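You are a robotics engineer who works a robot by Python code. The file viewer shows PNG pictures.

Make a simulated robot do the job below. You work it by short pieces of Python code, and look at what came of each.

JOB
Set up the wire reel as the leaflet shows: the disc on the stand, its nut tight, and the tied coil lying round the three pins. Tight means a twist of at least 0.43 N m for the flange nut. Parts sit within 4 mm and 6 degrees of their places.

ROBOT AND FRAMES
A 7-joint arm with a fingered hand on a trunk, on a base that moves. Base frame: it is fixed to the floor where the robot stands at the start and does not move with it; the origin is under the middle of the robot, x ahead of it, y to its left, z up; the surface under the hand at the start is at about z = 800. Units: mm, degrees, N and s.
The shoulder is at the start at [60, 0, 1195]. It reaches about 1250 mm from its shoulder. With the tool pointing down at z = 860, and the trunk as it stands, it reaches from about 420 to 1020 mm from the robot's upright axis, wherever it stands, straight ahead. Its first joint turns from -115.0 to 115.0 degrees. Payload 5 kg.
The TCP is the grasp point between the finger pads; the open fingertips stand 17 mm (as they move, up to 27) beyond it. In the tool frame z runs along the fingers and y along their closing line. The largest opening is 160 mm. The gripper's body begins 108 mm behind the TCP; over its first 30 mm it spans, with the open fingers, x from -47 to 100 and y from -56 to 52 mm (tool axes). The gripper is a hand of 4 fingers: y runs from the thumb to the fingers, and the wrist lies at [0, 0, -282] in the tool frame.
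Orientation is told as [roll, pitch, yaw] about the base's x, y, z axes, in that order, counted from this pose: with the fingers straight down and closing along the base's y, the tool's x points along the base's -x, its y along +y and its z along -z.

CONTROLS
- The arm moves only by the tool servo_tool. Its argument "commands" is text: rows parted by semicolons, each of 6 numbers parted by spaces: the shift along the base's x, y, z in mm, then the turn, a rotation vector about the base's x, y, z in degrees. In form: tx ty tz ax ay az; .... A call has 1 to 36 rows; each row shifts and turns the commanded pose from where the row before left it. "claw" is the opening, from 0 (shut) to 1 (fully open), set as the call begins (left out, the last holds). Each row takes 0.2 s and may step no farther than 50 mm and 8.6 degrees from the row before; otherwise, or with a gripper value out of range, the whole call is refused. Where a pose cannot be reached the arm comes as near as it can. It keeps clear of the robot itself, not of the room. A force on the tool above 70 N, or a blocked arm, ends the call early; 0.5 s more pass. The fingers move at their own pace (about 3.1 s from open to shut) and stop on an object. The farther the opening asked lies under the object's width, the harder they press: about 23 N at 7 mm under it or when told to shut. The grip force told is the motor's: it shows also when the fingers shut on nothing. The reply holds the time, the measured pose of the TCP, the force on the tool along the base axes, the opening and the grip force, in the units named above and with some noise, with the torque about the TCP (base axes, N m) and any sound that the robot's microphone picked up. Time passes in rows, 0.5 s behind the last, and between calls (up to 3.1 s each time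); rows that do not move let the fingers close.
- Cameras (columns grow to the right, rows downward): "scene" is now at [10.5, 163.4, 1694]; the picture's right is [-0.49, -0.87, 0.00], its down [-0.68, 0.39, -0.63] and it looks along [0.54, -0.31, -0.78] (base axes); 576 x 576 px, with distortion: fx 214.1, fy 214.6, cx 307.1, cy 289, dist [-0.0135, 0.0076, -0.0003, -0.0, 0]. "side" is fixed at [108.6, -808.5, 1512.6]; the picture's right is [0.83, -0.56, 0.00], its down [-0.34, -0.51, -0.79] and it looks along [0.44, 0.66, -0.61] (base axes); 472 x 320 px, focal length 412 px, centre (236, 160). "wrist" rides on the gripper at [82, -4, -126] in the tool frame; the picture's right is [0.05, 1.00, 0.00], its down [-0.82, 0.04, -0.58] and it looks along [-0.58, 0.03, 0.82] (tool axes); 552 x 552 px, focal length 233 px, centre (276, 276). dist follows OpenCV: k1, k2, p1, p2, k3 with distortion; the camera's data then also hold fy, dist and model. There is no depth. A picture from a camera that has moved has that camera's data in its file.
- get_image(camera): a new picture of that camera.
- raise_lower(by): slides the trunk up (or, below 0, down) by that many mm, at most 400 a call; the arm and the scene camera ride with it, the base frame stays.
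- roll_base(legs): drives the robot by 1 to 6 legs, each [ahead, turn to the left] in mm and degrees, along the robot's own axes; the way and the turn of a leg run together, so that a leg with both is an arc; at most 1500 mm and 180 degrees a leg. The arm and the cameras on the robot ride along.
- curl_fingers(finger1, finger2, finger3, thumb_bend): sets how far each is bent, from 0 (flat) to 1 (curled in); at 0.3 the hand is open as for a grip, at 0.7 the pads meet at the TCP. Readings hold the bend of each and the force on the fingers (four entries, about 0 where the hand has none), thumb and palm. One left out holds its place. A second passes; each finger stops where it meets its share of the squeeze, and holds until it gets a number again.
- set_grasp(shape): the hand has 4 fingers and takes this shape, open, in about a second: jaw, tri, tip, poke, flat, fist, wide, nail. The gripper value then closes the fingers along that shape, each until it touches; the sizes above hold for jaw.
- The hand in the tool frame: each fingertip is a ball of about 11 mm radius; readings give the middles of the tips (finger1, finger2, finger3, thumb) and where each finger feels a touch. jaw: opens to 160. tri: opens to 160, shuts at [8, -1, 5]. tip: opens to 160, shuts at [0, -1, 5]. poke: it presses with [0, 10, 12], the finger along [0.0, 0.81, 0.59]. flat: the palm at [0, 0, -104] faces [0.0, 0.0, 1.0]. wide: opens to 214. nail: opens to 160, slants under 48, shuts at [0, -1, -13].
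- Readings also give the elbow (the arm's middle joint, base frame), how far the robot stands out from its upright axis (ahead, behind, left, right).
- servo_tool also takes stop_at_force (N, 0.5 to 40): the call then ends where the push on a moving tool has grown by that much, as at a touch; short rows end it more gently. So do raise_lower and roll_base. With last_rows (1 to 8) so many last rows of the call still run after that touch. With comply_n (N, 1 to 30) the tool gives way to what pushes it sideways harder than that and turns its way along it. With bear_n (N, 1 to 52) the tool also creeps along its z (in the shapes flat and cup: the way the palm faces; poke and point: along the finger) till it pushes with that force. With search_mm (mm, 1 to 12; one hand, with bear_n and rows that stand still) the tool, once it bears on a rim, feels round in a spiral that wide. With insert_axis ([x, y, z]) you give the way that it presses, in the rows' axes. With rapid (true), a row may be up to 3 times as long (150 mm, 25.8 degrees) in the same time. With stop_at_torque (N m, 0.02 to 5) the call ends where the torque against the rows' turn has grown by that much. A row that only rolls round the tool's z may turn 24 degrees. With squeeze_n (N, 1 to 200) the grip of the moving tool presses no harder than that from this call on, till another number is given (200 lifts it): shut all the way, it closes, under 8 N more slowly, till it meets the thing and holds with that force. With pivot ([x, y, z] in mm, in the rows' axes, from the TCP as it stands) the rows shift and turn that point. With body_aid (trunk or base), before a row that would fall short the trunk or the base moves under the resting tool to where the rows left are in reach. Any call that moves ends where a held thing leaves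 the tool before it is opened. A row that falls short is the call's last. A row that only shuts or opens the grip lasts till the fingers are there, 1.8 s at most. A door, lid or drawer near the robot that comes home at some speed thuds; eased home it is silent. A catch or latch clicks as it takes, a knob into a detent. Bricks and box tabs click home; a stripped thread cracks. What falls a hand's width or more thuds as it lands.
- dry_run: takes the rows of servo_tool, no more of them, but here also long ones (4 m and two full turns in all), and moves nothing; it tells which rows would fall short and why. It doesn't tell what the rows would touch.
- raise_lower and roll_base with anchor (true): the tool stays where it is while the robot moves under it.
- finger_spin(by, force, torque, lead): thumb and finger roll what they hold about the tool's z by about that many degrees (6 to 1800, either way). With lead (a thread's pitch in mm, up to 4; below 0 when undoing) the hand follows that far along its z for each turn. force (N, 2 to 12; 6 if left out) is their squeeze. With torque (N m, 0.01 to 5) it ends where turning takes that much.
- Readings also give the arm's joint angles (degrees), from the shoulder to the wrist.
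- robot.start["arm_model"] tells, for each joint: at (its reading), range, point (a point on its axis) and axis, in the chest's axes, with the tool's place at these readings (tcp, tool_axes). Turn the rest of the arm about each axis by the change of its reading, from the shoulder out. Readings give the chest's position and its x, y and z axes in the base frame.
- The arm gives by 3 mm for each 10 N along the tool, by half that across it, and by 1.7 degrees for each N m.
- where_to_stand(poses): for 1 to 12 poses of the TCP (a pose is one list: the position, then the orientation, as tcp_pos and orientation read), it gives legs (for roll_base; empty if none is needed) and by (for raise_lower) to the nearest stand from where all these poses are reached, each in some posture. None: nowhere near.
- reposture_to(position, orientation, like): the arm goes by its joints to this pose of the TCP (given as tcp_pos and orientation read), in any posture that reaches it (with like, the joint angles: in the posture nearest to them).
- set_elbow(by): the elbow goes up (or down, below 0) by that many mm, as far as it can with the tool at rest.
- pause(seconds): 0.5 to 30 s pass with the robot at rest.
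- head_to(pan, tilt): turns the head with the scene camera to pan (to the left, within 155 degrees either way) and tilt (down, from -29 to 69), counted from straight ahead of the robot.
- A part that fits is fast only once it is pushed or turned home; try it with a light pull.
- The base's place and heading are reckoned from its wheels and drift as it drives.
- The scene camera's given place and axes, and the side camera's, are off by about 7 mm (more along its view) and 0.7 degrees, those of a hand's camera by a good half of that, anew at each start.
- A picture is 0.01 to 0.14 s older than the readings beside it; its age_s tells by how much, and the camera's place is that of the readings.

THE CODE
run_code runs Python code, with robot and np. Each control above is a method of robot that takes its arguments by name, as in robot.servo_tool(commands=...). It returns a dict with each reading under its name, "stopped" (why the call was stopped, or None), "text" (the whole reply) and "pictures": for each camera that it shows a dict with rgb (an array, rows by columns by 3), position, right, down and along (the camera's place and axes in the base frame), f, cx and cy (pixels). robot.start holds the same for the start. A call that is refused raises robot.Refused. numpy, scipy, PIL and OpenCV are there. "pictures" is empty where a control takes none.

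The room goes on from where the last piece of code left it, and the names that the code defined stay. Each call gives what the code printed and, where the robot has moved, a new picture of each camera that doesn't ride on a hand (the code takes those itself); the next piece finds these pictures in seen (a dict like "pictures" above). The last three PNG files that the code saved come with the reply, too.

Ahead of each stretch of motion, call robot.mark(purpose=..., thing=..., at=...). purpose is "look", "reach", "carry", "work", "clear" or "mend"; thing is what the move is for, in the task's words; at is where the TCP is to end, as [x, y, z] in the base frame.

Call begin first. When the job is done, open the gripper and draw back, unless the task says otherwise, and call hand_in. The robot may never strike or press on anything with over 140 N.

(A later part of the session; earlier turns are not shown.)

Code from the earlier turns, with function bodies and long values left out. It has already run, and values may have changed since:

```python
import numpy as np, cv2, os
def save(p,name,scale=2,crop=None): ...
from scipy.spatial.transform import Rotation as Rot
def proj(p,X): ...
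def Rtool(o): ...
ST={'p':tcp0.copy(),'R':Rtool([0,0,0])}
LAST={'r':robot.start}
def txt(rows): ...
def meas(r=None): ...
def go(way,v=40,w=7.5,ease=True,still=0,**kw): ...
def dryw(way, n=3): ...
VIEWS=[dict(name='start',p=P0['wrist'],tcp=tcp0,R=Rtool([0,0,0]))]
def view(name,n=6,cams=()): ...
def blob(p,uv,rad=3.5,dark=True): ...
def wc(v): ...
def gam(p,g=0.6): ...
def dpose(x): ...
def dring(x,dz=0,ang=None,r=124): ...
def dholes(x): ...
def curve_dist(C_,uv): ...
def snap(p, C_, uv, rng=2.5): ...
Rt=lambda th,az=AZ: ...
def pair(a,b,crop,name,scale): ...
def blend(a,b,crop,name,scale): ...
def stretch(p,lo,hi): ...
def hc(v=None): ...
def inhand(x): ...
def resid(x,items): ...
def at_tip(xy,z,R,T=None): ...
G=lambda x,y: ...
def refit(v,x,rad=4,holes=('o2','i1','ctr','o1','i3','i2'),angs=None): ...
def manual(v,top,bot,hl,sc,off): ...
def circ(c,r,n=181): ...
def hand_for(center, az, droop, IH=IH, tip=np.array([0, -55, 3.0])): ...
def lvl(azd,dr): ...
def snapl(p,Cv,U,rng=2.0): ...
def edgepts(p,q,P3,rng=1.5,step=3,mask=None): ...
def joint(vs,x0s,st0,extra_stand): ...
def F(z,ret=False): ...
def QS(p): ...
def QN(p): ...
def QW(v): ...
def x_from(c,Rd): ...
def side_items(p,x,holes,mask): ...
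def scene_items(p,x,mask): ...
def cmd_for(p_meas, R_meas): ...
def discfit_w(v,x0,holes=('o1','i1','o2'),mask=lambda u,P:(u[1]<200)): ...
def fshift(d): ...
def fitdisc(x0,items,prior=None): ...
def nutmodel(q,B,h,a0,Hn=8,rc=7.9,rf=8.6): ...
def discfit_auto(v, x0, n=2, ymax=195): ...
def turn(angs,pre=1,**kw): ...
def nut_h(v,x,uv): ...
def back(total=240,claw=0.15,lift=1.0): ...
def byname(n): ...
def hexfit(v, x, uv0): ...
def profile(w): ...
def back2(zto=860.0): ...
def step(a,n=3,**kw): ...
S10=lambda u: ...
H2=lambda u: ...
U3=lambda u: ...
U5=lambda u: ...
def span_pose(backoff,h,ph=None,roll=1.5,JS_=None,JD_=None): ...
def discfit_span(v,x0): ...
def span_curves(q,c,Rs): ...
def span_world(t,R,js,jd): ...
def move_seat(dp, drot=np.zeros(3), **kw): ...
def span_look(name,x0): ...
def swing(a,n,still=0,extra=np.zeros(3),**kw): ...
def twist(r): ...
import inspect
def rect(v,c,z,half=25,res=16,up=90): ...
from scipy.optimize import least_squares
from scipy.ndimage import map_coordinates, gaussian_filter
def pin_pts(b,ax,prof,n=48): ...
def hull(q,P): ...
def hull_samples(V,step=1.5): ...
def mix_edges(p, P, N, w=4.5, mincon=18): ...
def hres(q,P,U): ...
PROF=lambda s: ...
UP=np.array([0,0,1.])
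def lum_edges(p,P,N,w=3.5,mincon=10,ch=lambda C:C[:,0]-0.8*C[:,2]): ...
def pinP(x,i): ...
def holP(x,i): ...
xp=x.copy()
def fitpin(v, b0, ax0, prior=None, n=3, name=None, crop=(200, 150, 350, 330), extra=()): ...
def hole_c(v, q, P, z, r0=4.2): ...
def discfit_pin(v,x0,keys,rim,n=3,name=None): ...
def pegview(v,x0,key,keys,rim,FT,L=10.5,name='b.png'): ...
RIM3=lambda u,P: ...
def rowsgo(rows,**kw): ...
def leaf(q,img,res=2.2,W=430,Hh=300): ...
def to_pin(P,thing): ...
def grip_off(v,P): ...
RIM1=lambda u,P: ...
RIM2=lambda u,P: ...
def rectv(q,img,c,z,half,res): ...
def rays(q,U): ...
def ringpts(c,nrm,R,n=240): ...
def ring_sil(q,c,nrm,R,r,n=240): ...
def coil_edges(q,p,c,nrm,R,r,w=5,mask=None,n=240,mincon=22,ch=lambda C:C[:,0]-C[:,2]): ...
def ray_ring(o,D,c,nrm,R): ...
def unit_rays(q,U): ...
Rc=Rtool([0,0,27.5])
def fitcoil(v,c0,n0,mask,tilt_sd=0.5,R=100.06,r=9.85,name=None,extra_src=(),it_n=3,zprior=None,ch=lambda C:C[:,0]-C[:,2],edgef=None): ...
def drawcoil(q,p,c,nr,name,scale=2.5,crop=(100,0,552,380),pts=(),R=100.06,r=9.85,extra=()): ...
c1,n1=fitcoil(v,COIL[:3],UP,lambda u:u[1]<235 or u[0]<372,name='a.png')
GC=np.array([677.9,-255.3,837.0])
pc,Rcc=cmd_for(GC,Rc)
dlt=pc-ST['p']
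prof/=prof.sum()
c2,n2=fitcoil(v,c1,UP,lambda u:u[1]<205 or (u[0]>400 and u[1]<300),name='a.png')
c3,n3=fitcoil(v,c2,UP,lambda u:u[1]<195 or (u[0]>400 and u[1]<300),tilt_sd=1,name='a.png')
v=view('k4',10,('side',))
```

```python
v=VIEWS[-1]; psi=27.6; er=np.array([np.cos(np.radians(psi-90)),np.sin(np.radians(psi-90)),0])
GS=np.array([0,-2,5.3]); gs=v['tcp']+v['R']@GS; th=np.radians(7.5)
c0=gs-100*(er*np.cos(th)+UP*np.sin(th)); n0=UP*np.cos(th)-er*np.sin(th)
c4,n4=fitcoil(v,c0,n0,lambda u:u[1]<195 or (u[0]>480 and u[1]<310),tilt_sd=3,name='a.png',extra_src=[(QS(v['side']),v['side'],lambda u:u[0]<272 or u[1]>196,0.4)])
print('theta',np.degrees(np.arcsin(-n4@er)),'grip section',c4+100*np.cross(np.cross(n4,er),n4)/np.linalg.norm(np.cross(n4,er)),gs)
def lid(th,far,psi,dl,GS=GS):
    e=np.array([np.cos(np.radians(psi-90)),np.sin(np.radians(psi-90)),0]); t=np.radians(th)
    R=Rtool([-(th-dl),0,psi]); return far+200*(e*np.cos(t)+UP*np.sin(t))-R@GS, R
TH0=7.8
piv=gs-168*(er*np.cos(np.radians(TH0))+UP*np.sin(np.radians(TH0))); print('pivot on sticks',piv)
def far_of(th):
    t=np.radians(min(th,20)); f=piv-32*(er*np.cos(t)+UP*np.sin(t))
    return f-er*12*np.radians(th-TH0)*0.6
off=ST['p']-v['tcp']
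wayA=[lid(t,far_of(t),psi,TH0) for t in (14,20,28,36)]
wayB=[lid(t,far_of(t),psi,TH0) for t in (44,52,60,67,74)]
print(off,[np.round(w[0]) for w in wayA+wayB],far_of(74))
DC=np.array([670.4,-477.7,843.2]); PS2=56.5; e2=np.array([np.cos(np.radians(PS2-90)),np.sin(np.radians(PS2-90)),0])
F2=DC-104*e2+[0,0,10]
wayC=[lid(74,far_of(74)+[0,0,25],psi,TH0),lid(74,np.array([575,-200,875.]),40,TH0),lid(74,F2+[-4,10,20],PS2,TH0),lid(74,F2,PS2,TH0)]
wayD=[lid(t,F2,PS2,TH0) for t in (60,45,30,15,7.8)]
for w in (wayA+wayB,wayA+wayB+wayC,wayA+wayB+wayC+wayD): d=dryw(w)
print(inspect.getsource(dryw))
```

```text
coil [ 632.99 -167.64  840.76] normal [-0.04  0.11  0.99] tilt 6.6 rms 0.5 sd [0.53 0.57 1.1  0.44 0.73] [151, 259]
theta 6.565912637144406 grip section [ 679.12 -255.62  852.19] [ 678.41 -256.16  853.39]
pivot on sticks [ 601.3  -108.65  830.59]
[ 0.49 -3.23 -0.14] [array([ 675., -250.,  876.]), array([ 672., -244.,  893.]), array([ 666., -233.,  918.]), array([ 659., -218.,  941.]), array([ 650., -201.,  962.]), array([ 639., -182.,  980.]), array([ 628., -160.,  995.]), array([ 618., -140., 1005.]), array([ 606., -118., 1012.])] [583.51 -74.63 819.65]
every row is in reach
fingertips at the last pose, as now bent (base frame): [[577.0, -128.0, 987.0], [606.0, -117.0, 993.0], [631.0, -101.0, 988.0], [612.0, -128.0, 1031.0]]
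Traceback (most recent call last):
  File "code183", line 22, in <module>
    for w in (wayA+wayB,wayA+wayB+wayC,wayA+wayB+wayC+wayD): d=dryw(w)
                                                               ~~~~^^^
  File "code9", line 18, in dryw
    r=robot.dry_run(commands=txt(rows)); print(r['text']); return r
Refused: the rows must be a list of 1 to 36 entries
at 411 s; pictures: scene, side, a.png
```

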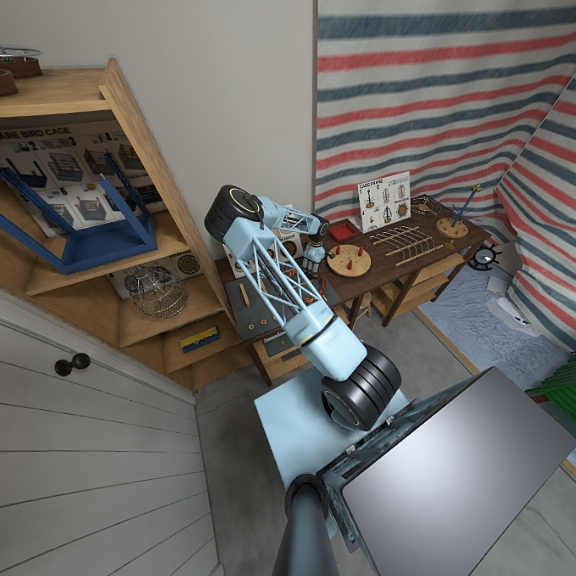

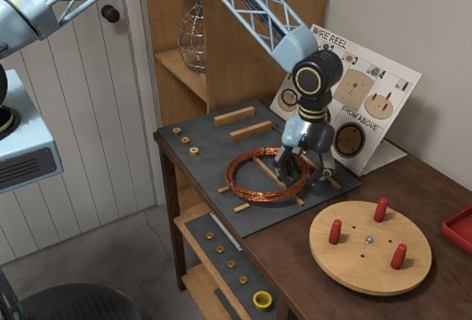

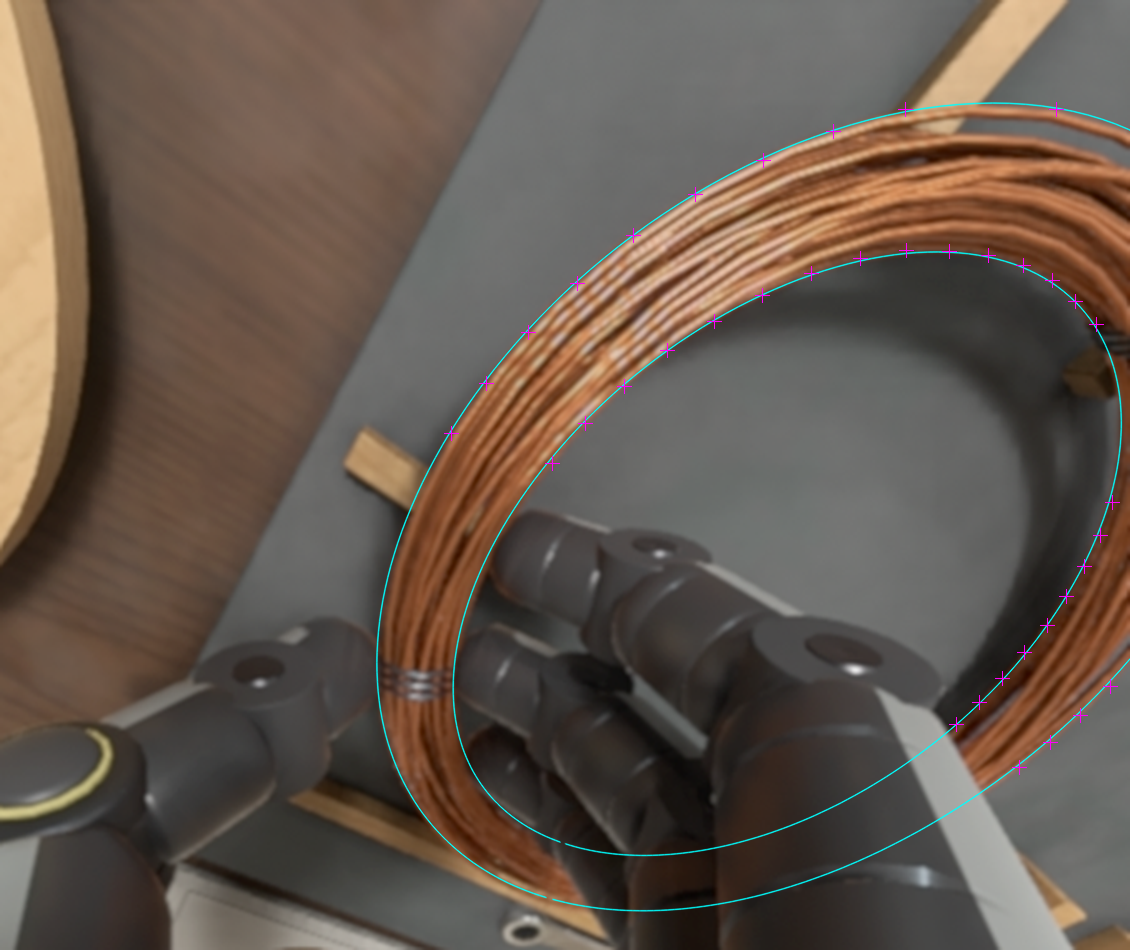

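```python
def dry2(way):
    P=[ST['p']]+[w[0] for w in way]; Rs=[ST['R']]+[w[1] for w in way]
    rows=np.array([np.r_[P[i+1]-P[i],np.degrees(Rot.from_matrix(Rs[i+1]@Rs[i].T).as_rotvec())] for i in range(len(way))])
    r=robot.dry_run(commands=txt(rows)); print(r['text']); return 'every row is in reach' in r['text']
dry2(wayA+wayB+wayC); dry2(wayA+wayB+wayC+wayD)
print([np.round(w[0]) for w in wayC+wayD])
print(robot.start['arm_model'])
```

```text
every row is in reach
fingertips at the last pose, as now bent (base frame): [[604.0, -469.0, 1021.0], [624.0, -446.0, 1027.0], [638.0, -420.0, 1022.0], [634.0, -453.0, 1065.0]]
every row is in reach
fingertips at the last pose, as now bent (base frame): [[709.0, -539.0, 880.0], [732.0, -518.0, 879.0], [744.0, -490.0, 879.0], [765.0, -540.0, 883.0]]
[array([ 606., -118., 1037.]), array([ 607., -238., 1068.]), array([ 621., -438., 1066.]), array([ 625., -448., 1046.]), array([ 663., -473., 1028.]), array([ 698., -496.,  998.]), array([ 725., -514.,  957.]), array([ 743., -525.,  910.]), array([ 747., -529.,  886.])]
{'at': [4.9, 19.75, 20.83, 111.78, -8.98, 50.01, -69.42], 'range': [[-112.0, 112.0], [-18.0, 155.0], [-147.0, 147.0], [2.0, 147.0], [-164.0, 164.0], [-115.0, 115.0], [-172.0, 172.0]], 'point': [[59.9, -0.1, -99.9], [59.9, -0.1, 0.1], [110.3, -4.5, 141.0], [267.2, -2.5, 456.3], [401.0, 40.6, 394.2], [625.7, 125.2, 192.9], [625.7, 125.3, 122.9]], 'axis': [[0.0001, 0.0001, -1.0], [0.0854, 0.9963, 0.0001], [0.3367, -0.029, 0.9412], [-0.2536, 0.9598, 0.1202], [0.7172, 0.27, -0.6424], [-0.3518, 0.9361, 0.0007], [0.0, 0.0007, -1.0]], 'slides': [False, False, False, False, False, False, False], 'tcp': [625.7, 125.4, -88.8], 'tool_axes': [[-1.0, -0.0003, 0.0], [-0.0003, 1.0, 0.0007], [0.0, 0.0007, -1.0]]}
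at 411 s; pictures: scene, side
```

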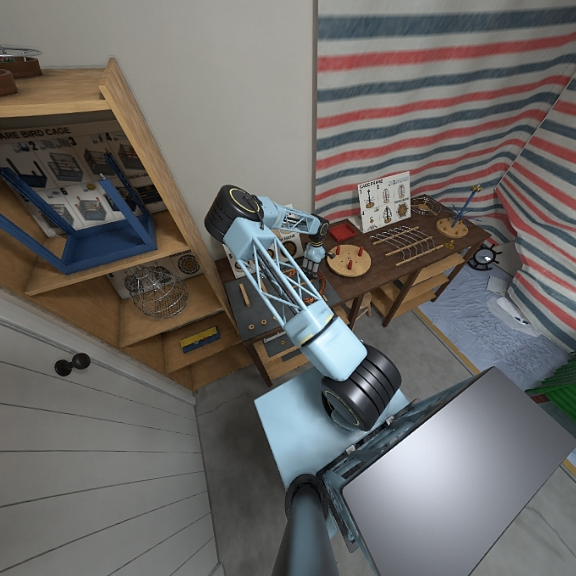

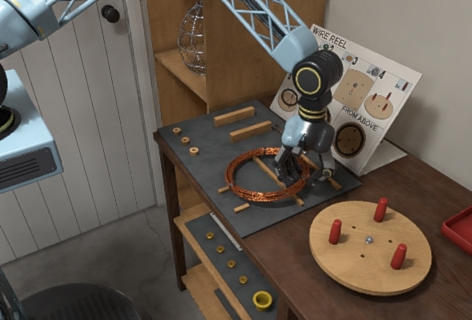

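```python
robot.mark(purpose='carry',thing='coil',at=[606,-118,1037])
Q=ST['R']@meas()[1].T
way=[(p+off,Q@R) for p,R in [lid(t,far_of(t)+[0,0,0.7],psi,TH0) for t in (14,20,27,34,42)]]
r=go(way,v=11,w=3.3,still=2)
v=view('k5',10,('side',)); save(gam(v['p'],0.8),'b.png',2); save(v['side'],'c.png',4,(180,60,400,240)); print(ST['p']-v['tcp'])
```

```text
stopped: None | time_s: 413.6 | tcp_pos: [652.5, -208.4, 956.3] | orientation: [-33.7, 0.2, 27.0] | ft_force: [-0.2, 0.1, -3.4] | ft_torque: [-0.1, -0.07, 0.01] | finger_gap: 22.7 | grasp_force: 22.8 | bend: [0.63, 0.67, 0.64, 0.64] | finger forces: [7.0, 7.2, 7.4, 0.0, 19.4, 0.0] | fingertips: [[30.9, 24.4, 5.8], [-0.2, 16.8, 5.6], [-30.4, 23.0, 6.3], [-0.6, -22.8, 3.5]] | joint angles: [-44.0, 58.7, -66.9, 124.2, -99.3, -21.9, -11.7] | chest position: [0.8, 0.3, 1198.2]
  extra {'mean force': [0.2, -0.03, -2.7], 'touch': [[33.0, 16.7, 7.3], [0.2, 8.6, 6.0], [-33.1, 14.7, 7.5], [0.2, -13.1, 5.7]], "joints allow a turn about the tool's z of": [180.0, -210.0]}
[ 0.08 -0.64  0.99]
at 414 s; pictures: scene, side, b.png, c.png
```

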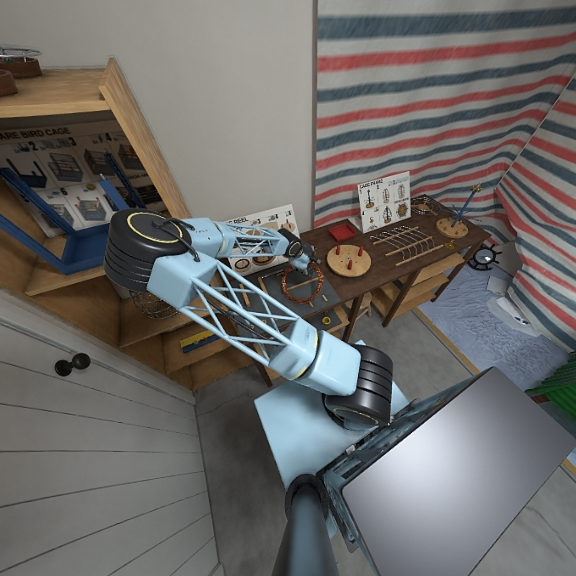

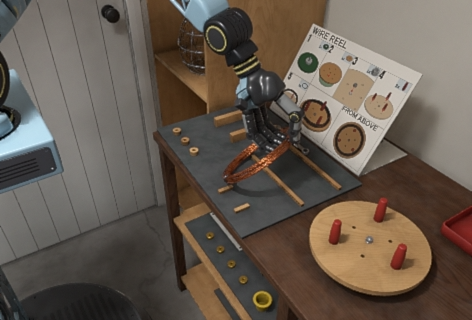

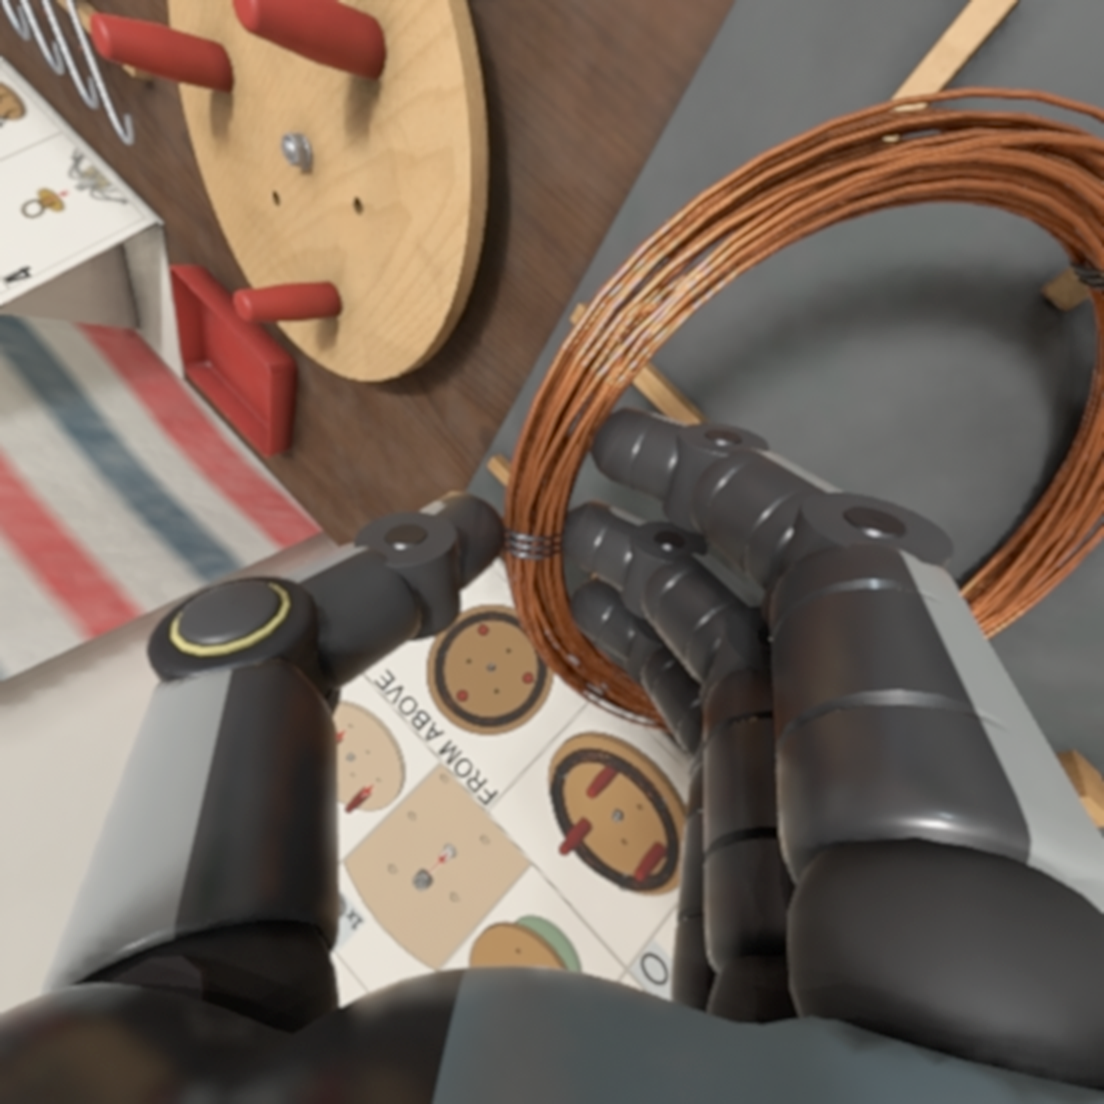

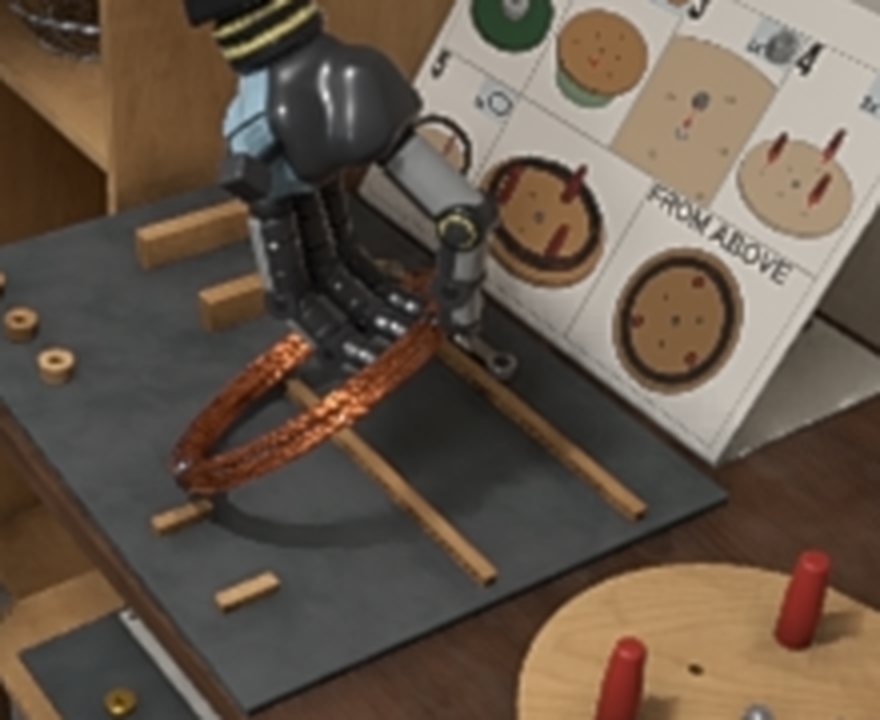

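```python
print(LAST['r']['elbow'],LAST['r']['stands out'])
way=[(p+off,Q@R) for p,R in [lid(t,far_of(t)+[0,0,0.7+dz],psi,TH0) for t,dz in ((50,0.3),(58,0.8),(65,2.0),(70,6),(72,20))]]
if dry2(way):
    r=go(way,v=11,w=3.3,still=2)
    print(r['elbow'],r['stands out'])
    v=view('k6',10,('side',)); save(gam(v['p'],0.8),'b.png',2); save(v['side'],'c.png',4,(140,20,400,240)); print(ST['p']-v['tcp'])
```

```text
[400.9, 275.4, 1444.6] [688.0, 310.0, 367.0, 350.0]
every row is in reach
fingertips at the last pose, as now bent (base frame): [[581.0, -136.0, 1007.0], [609.0, -125.0, 1013.0], [634.0, -109.0, 1008.0], [615.0, -138.0, 1050.0]]
stopped: None | time_s: 417.0 | tcp_pos: [609.6, -124.2, 1030.9] | orientation: [-64.1, 0.0, 27.3] | ft_force: [0.5, 0.9, -5.3] | ft_torque: [-0.11, -0.03, 0.0] | finger_gap: 22.6 | grasp_force: 23.4 | bend: [0.63, 0.67, 0.64, 0.64] | finger forces: [7.4, 7.9, 8.2, 0.0, 19.1, 0.0] | fingertips: [[30.9, 24.4, 5.8], [-0.2, 16.8, 5.6], [-30.4, 23.0, 6.3], [-0.6, -22.8, 3.5]] | joint angles: [-67.9, 61.4, -66.2, 135.2, -78.9, 10.6, -15.4] | chest position: [0.9, 0.8, 1198.5]
  extra {'mean force': [-0.18, 0.06, -4.71], 'touch': [[33.3, 16.9, 7.2], [0.9, 9.2, 5.7], [-33.7, 14.8, 6.5], [-0.7, -12.6, 4.7]], "joints allow a turn about the tool's z of": [340.0, -160.0]}
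[261.9, 399.0, 1422.9] [651.0, 310.0, 496.0, 350.0]
[ 0.54 -3.66  0.02]
at 417 s; pictures: scene, side, b.png, c.png
```

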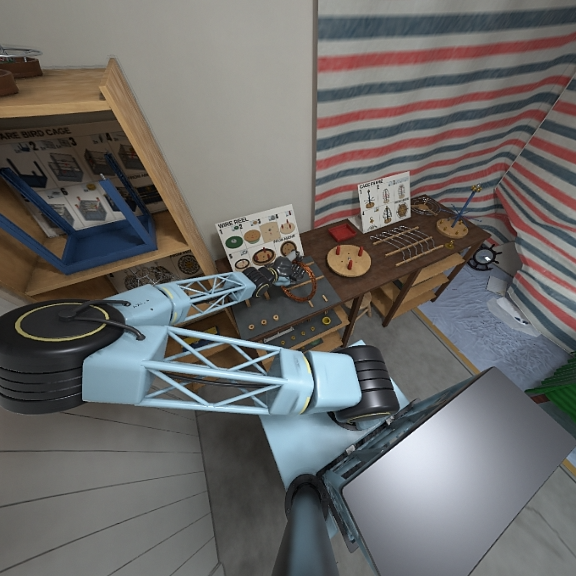

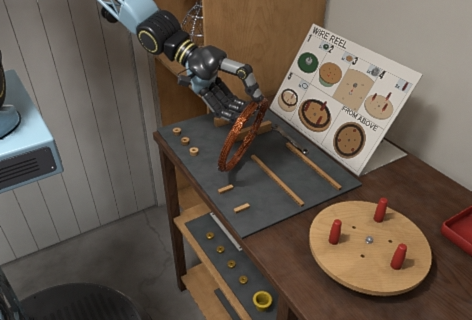

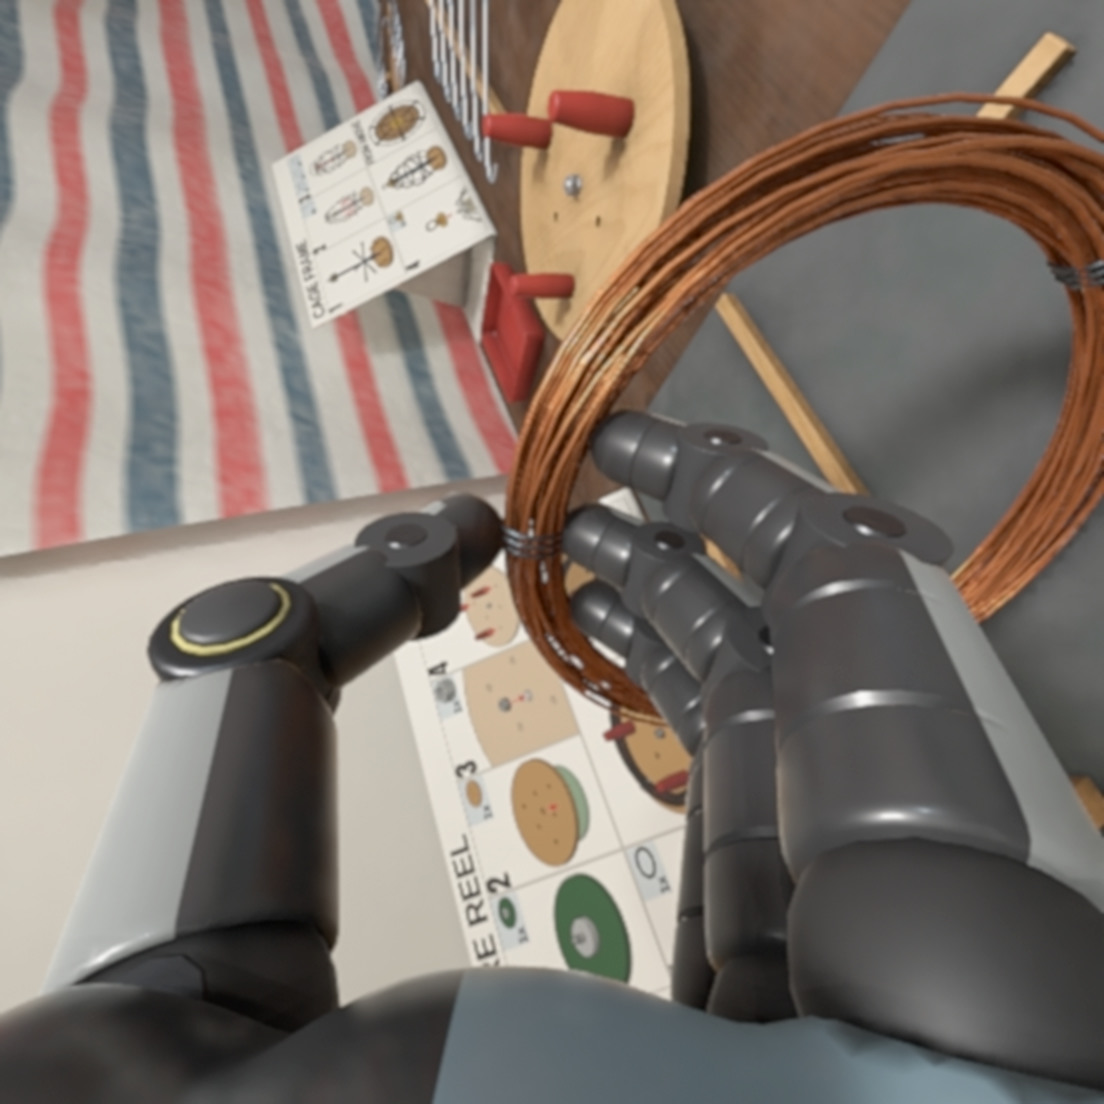

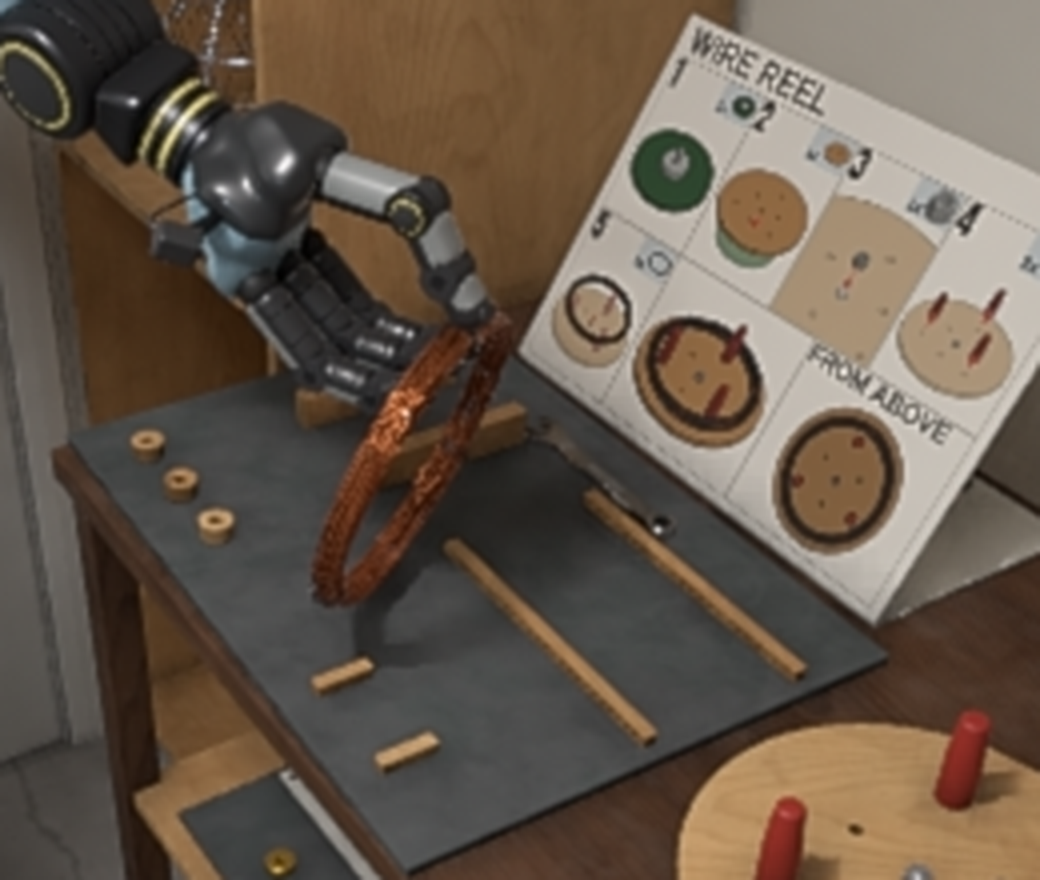

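```python
def ring_guess(v,dl,GS=GS):
    R=v['R']; d=np.radians(dl); u=R@np.array([0,np.cos(d),np.sin(d)]); n=R@np.array([0,np.sin(d),-np.cos(d)])
    return v['tcp']+R@GS+100*u,n
def ring_in_tool(v,c,n):
    R=v['R']; ct=R.T@(c-v['tcp']); nt=R.T@n; u=ct-GS; u-=nt*(u@nt); u/=np.linalg.norm(u)
    print('centre in tool',ct,'delta',round(np.degrees(np.arctan2(nt[1],-nt[2])),2),'side tilt',round(np.degrees(np.arcsin(nt[0])),2),'grip section',ct-100*u)
    return ct,nt
for nm in ('k5','k6'):
    v=byname(nm)[0]; c0,n0=ring_guess(v,7.5 if nm=='k5' else 10)
    c,n=fitcoil(v,c0,n0,lambda u:(u[1]<195 and u[0]>295) or (u[0]>480 and u[1]<310) or (u[0]<300 and 190<u[1]<255),tilt_sd=3,name='a.png',extra_src=[(QS(v['side']),v['side'],lambda u:u[1]>135,0.4)])
    CT,NT=ring_in_tool(v,c,n)
drawcoil(QS(v['side']),v['side'],c,n,'b.png',8,(190,80,300,190))
print(c,n,'theta',np.degrees(np.arccos(n[2])))
```

```text
coil [ 620.79 -144.3   887.55] normal [-0.3   0.58  0.76] tilt 40.29 rms 0.46 sd [0.51 0.38 0.81 0.3  0.73] [160, 233]
centre in tool [-1.09 97.63 17.52] delta 6.59 side tilt 0.25 grip section [-0.01 -1.7   6.04]
coil [ 600.95 -105.31  930.39] normal [-0.44  0.84  0.31] tilt 71.75 rms 0.64 sd [0.62 0.83 0.98 0.69 1.88] [145, 147]
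centre in tool [-0.98 99.48 25.23] delta 7.65 side tilt 0.44 grip section [-0.08  0.38 11.93]
[ 600.95 -105.31  930.39] [-0.44  0.84  0.31] theta 71.74560672545697
at 417 s; pictures: a.png, b.png
```

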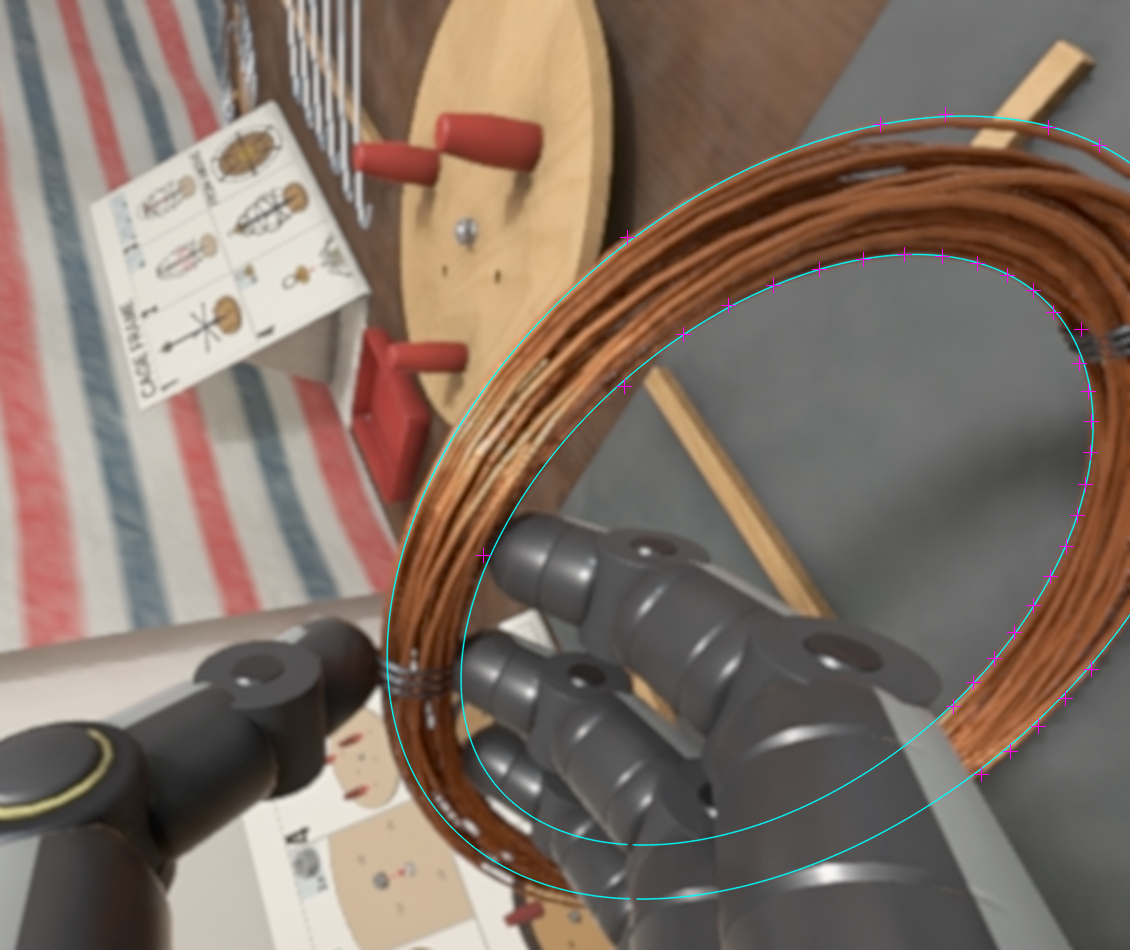

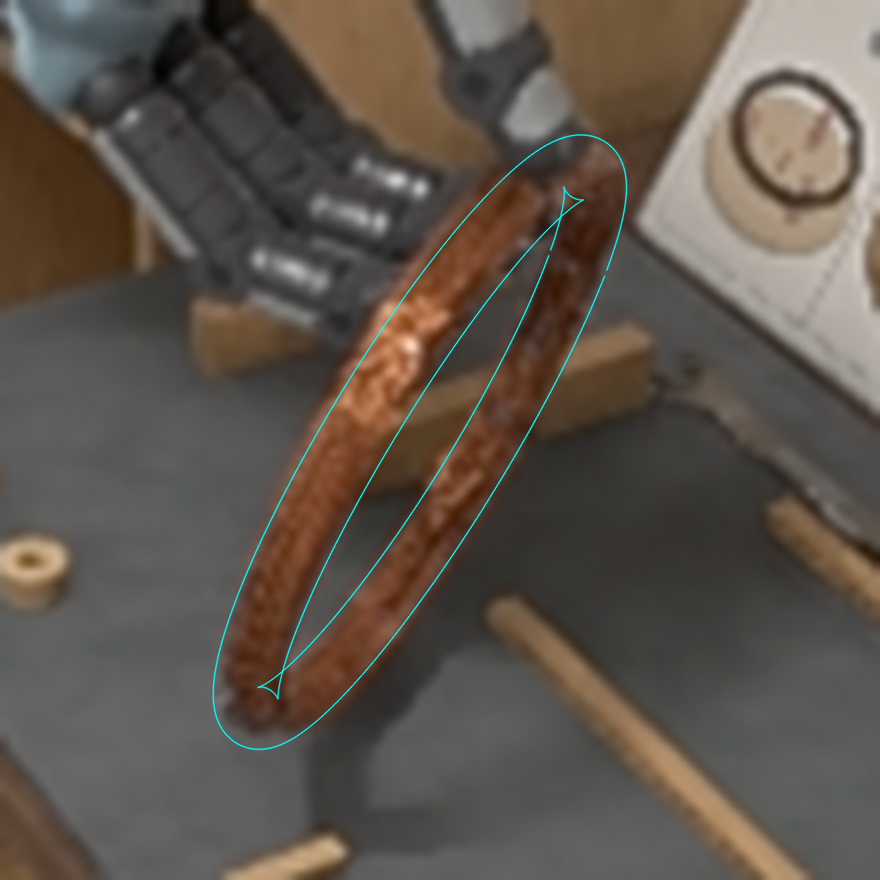

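```python
GS=np.array([0,-1.7,6.2]); DL=9.5; PS2=56.4; e2=np.array([np.cos(np.radians(PS2-90)),np.sin(np.radians(PS2-90)),0])
t,R=meas(); far0=t+R@GS+200*R@np.array([0,np.cos(np.radians(DL)),np.sin(np.radians(DL))]); print(far0)
offm=np.array([0.3,-1.5,0.3]); Q=ST['R']@R.T
FD=DC-108*e2+[0,0,12+15]
way=[(p+offm,Q@R_) for p,R_ in [lid(73.6,far0+[-1,-25,28],29,DL,GS),lid(73.6,np.array([578,-240,882.]),42,DL,GS),lid(73.6,FD+[-3,45,9],54,DL,GS),lid(73.6,FD,PS2,DL,GS)]]
if dry2(way):
    robot.mark(purpose='carry',thing='coil',at=list(np.round(way[-1][0])))
    r=go(way,v=22,w=3,still=2); print(r['elbow'])
    v=view('k7',10,('side',)); save(gam(v['p'],0.8),'b.png',2); save(v['side'],'c.png',4,(230,80,472,320)); print(ST['p']-v['tcp'])
```

```text
[586.6  -79.64 837.86]
every row is in reach
fingertips at the last pose, as now bent (base frame): [[601.0, -468.0, 1040.0], [620.0, -445.0, 1046.0], [635.0, -419.0, 1040.0], [632.0, -453.0, 1082.0]]
stopped: None | time_s: 423.5 | tcp_pos: [621.2, -444.0, 1063.7] | orientation: [-64.2, -0.2, 56.4] | ft_force: [0.2, 0.2, -5.0] | ft_torque: [-0.04, -0.05, 0.0] | finger_gap: 22.9 | grasp_force: 22.8 | bend: [0.64, 0.67, 0.64, 0.64] | finger forces: [7.2, 6.7, 7.3, 0.0, 17.1, 0.1] | fingertips: [[29.7, 23.2, 4.9], [-0.2, 16.8, 5.6], [-30.4, 23.0, 6.3], [-0.6, -22.8, 3.5]] | joint angles: [93.3, 52.1, 63.4, 133.0, -164.0, 49.5, -54.8] | chest position: [1.5, -0.3, 1199.4]
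  extra {'mean force': [0.29, 0.17, -4.6], 'touch': [[33.0, 15.9, 6.4], [0.4, 8.5, 6.7], [-32.7, 14.7, 7.3], [-1.0, -12.4, 4.8]], "joints allow a turn about the tool's z of": [150.0, -120.0]}
[74.8, -407.6, 1490.3]
[ 1.31 -3.19 -0.16]
at 423 s; pictures: scene, side, b.png, c.png
```

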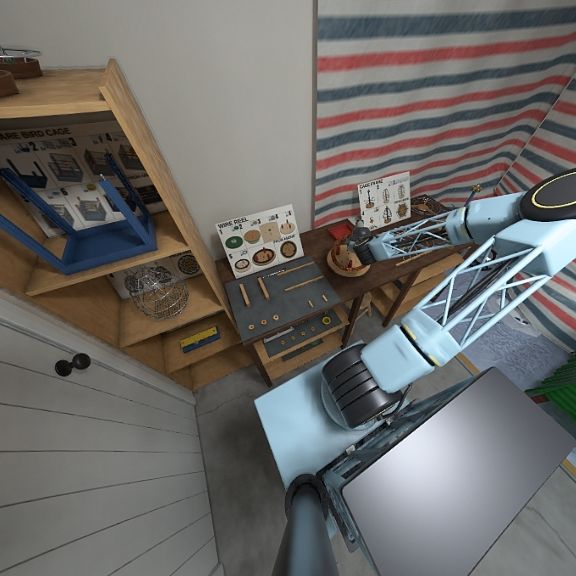

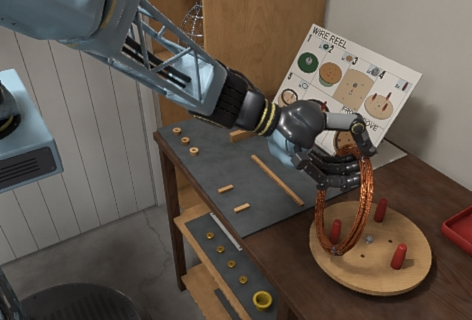

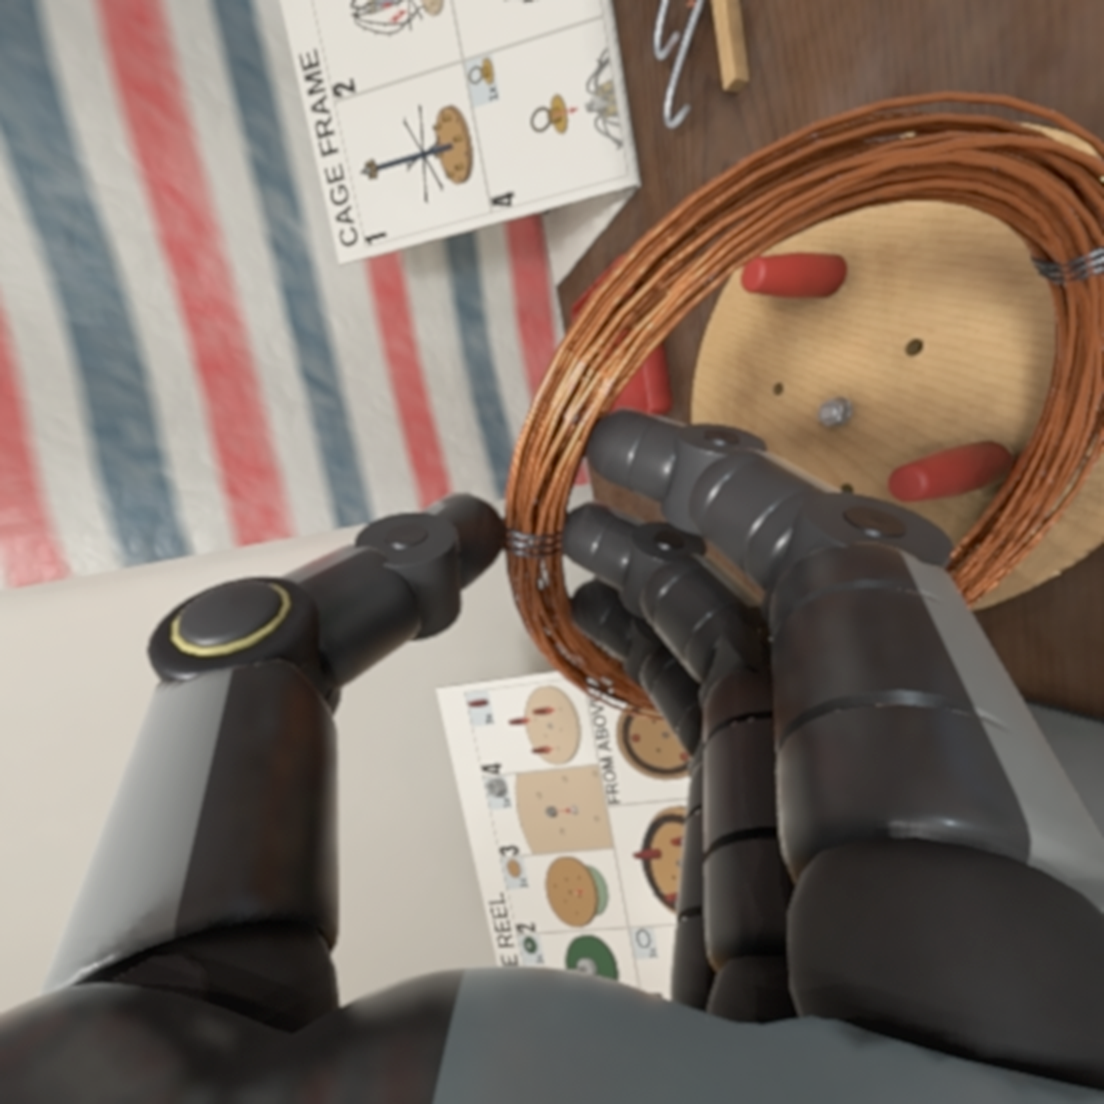

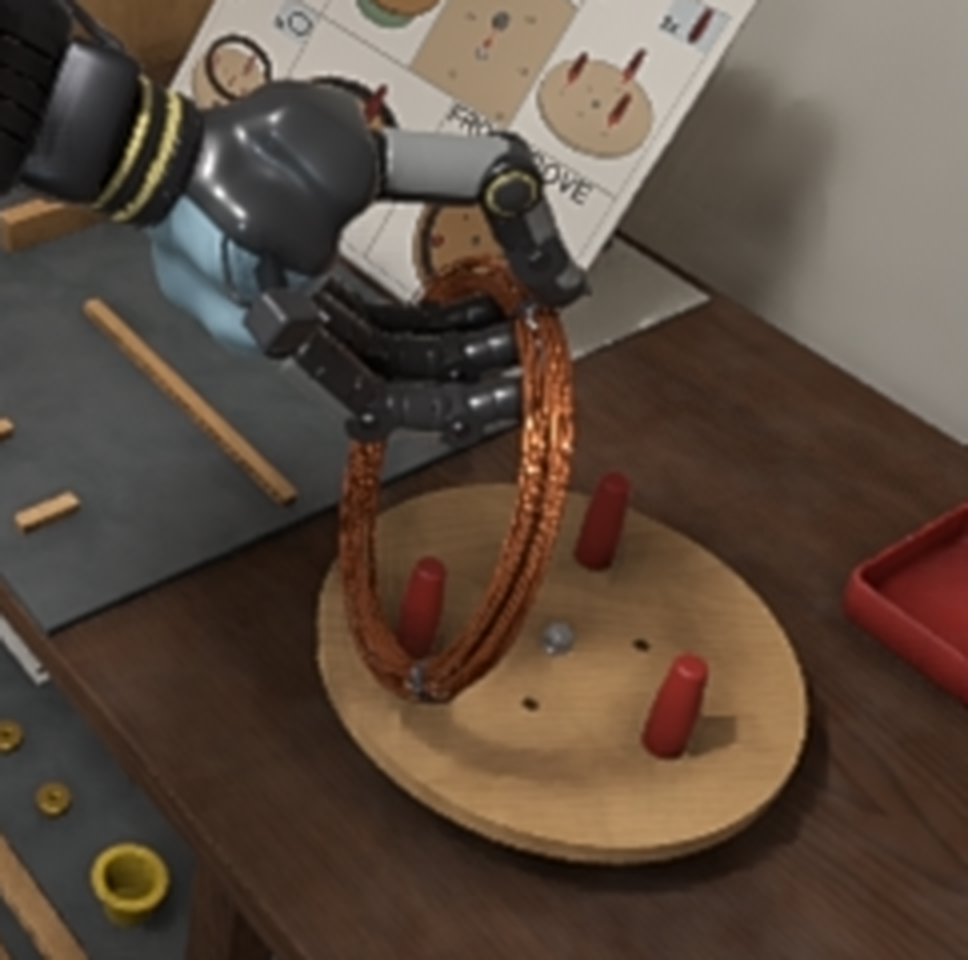

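```python
def cop_edges(q,p,c,nrm,R,r,w=5,mask=None,n=240):
    P,s,ok=ring_sil(q,c,nrm,R,r,n); out=[]; Hh,W=p['rgb'].shape[:2]; a=p['rgb'].astype(float); w=min(w,6)
    for sg in(1,-1):
        A=P+sg*r*s; U=proj(q,A); U2=proj(q,A+sg*s)
        for i in range(n):
            u=U[i]
            if not ok[i] or not(5<u[0]<W-5 and 5<u[1]<Hh-5) or (mask and not mask(u)): continue
            nn=U2[i]-u; ppm=np.linalg.norm(nn); nn/=ppm; ww=max(3,w*ppm); t=np.arange(-ww,ww+.01,0.25); S=u+t[:,None]*nn
            C=np.stack([map_coordinates(a[...,k],[S[:,1]-0.5,S[:,0]-0.5],order=1,mode='nearest') for k in range(3)],1); C=gaussian_filter(C,(1.2,0))
            bg=C[-5:].mean(0); fg=C[:len(t)//3].mean(0); d=fg-bg
            hue=lambda c:(c[0]-c[1])/(c[0]+c[1]+10)
            if np.linalg.norm(d)<25 or hue(fg)-hue(bg)<0.07 or hue(bg)>0.24 or C[-8:].std(0).max()>7: continue
            f=np.linalg.norm(C-bg,axis=1)/np.linalg.norm(d); k=np.where(f>0.5)[0]
            if not len(k) or k.max()>=len(t)-5: continue
            out.append(u+nn*t[k.max()])
    return np.array(out).reshape(-1,2)
def fitheld(v,dl0,mask,side_mask=None,name='a.png',gs_sd=0.7,sw=0.3):
    # the coil, with its gripped part known to lie between the fingers
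    q=QW(v); R=v['R']; t=v['tcp']
    def un(y):
        Q=Rot.from_euler('xyz',y[3:6],degrees=True).as_matrix()
        return t+R@(y[:3]+100*Q@np.array([0,1.,0])),R@(Q@np.array([0,0,-1.]))
    y=np.r_[GS,dl0,0,0]; S=[(q,v['p'],mask,1.0)]+([(QS(v['side']),v['side'],side_mask,sw)] if side_mask else [])
    for it in range(3):
        EE=[(q_,cop_edges(q_,p_,*un(y),100.06,9.85,w=6 if it==0 else 4.5,mask=m_),w_) for q_,p_,m_,w_ in S]
        DD=[(q_['position'],unit_rays(q_,E),w_) for q_,E,w_ in EE if len(E)]
        f=lambda y:np.r_[np.concatenate([w_*(ray_ring(o_,D,*un(y),100.06)-9.85) for o_,D,w_ in DD])/3,(y[:3]-GS)/[0.05,gs_sd,gs_sd],y[4:]/2]
        o=least_squares(lambda d:f(y+d-1),np.ones(6),loss='soft_l1',f_scale=0.5,diff_step=2e-2); y=y+o.x-1
    c,n=un(y); print('held',y,'centre',c,'theta',round(np.degrees(np.arccos(n[2])),2),'rms',round(3*np.sqrt(np.mean(o.fun**2)),2),'sd',np.sqrt(np.diag(np.linalg.inv(o.jac.T@o.jac))),[len(e[1]) for e in EE])
    return c,n,y,EE
def pin_items(v,x,keys):
    q=QW(v); c,Rd=dpose(x); H=dholes(x); out={}
    for k in keys:
        V,_=hull(q,pin_pts(H[k],Rd[:,2],PROF(xp[:4]))); out[k]=mix_edges(v['p'],*hull_samples(V,1.2),mincon=25)
    return out
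def fitdisc2(v,x0,holes,pins,rim,prior=(3,3,3,3,3,5),n=3,hrad=8):
    q=QW(v); x=np.array(x0,float); x0=x.copy()
    for it in range(n):
        H=dholes(x); HU={k:blob(v['p'],proj(q,H[k]),hrad) for k in holes}; PE=pin_items(v,x,pins); RE=edgepts(v['p'],q,dring(x),4 if it==0 else 3,2,rim) if rim else []
        def f(x):
            H=dholes(x); c,Rd=dpose(x); r=[]
            for k in holes: r+=list((proj(q,H[k])-HU[k])/0.35)
            for k in pins:
                if len(PE[k]): r+=list(hres(q,pin_pts(H[k],Rd[:,2],PROF(xp[:4])),PE[k])/2.0)
            Cv=proj(q,dring(x)); r+=[curve_dist(Cv,u)/0.8 for u in RE]
            return np.r_[r,(x-x0)/prior]
        o=least_squares(lambda d:f(x+d-1),np.ones(6),loss='soft_l1',diff_step=1e-2); x=x+o.x-1
    print('disc',x,'rms',round(np.sqrt(np.mean(o.fun**2)),2),'sd',np.sqrt(np.diag(np.linalg.inv(o.jac.T@o.jac))))
    return x,list(HU.values())+list(RE)
def disc_curves(q,x):
    H=dholes(x); c,Rd=dpose(x); cur=[proj(q,dring(x))]
    for k in('o1','o2','o3'):
        V,_=hull(q,pin_pts(H[k],Rd[:,2],PROF(xp[:4]))); cur.append(np.r_[V,V[:1]])
    return cur+[proj(q,circ(H[k],4)) for k in('i1','i2','i3')]
def report(x,c,n):
    dc,Rd=dpose(x); H=dholes(x); P,_=ringpts(c,n,100,720); far=P[np.argmin((P-dc)@Rd[:,2])]; el=np.array([-e2[1],e2[0],0])
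    print('far section: along',round((far-dc)@e2,1),'left',round((far-dc)@el,1),'height',round((far-dc)@Rd[:,2],1),'| centre along',round((c-dc)@e2,1),'left',round((c-dc)@el,1),'height',round((c-dc)@Rd[:,2],1),'| tilt to disc',round(np.degrees(np.arccos(n@Rd[:,2])),1))
v=VIEWS[-1]
MK=lambda u:not(285<u[0]<484 and u[1]>200+0.42*(u[0]-300)) and u[1]<255 or (u[0]>490 and u[1]<300)
c7,n7,y7,EE=fitheld(v,10,MK,side_mask=lambda u:u[1]>195)
x50,pts=fitdisc2(v,np.r_[670.4,-477.7,843.2,0,0,28.3],('i1','i2'),('o1','o2'),lambda u,P:(u[0]<365 and 155<u[1]<208) or (u[0]>500 and u[1]>270))
drawcoil(QW(v),v['p'],c7,n7,'a.png',4,(240,30,552,330),pts=list(EE[0][1][::4])+pts,extra=disc_curves(QW(v),x50))
drawcoil(QS(v['side']),v['side'],c7,n7,'b.png',7,(295,135,445,300),extra=disc_curves(QS(v['side']),x50))
report(x50,c7,n7)
wayD=[lid(t,DC-102*e2+[0,0,10],PS2,DL,GS) for t in (73.6,66,58,50,42,34,26,18,9.5)]+[lid(0,DC-100*e2+[0,0,12],PS2,0,GS)]
dry2(wayD)
```

```text
held [-0.   -1.86  5.91 10.96 -0.45  0.35] centre [ 605.58 -432.31  966.15] theta 75.16 rms 0.78 sd [0.05 0.59 0.96 0.33 0.58 0.29] [141, 157]
disc [ 669.44 -475.01  844.67   -0.04    0.01   28.11] rms 0.23 sd [0.35 0.19 0.55 0.28 0.23 0.17]
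far section: along -102.4 left -0.1 height 24.8 | centre along -76.8 left 0.2 height 121.5 | tilt to disc 75.1
every row is in reach
fingertips at the last pose, as now bent (base frame): [[716.0, -543.0, 857.0], [737.0, -522.0, 855.0], [749.0, -493.0, 855.0], [770.0, -543.0, 858.0]]
at 423 s; pictures: scene, side, a.png, b.png
```

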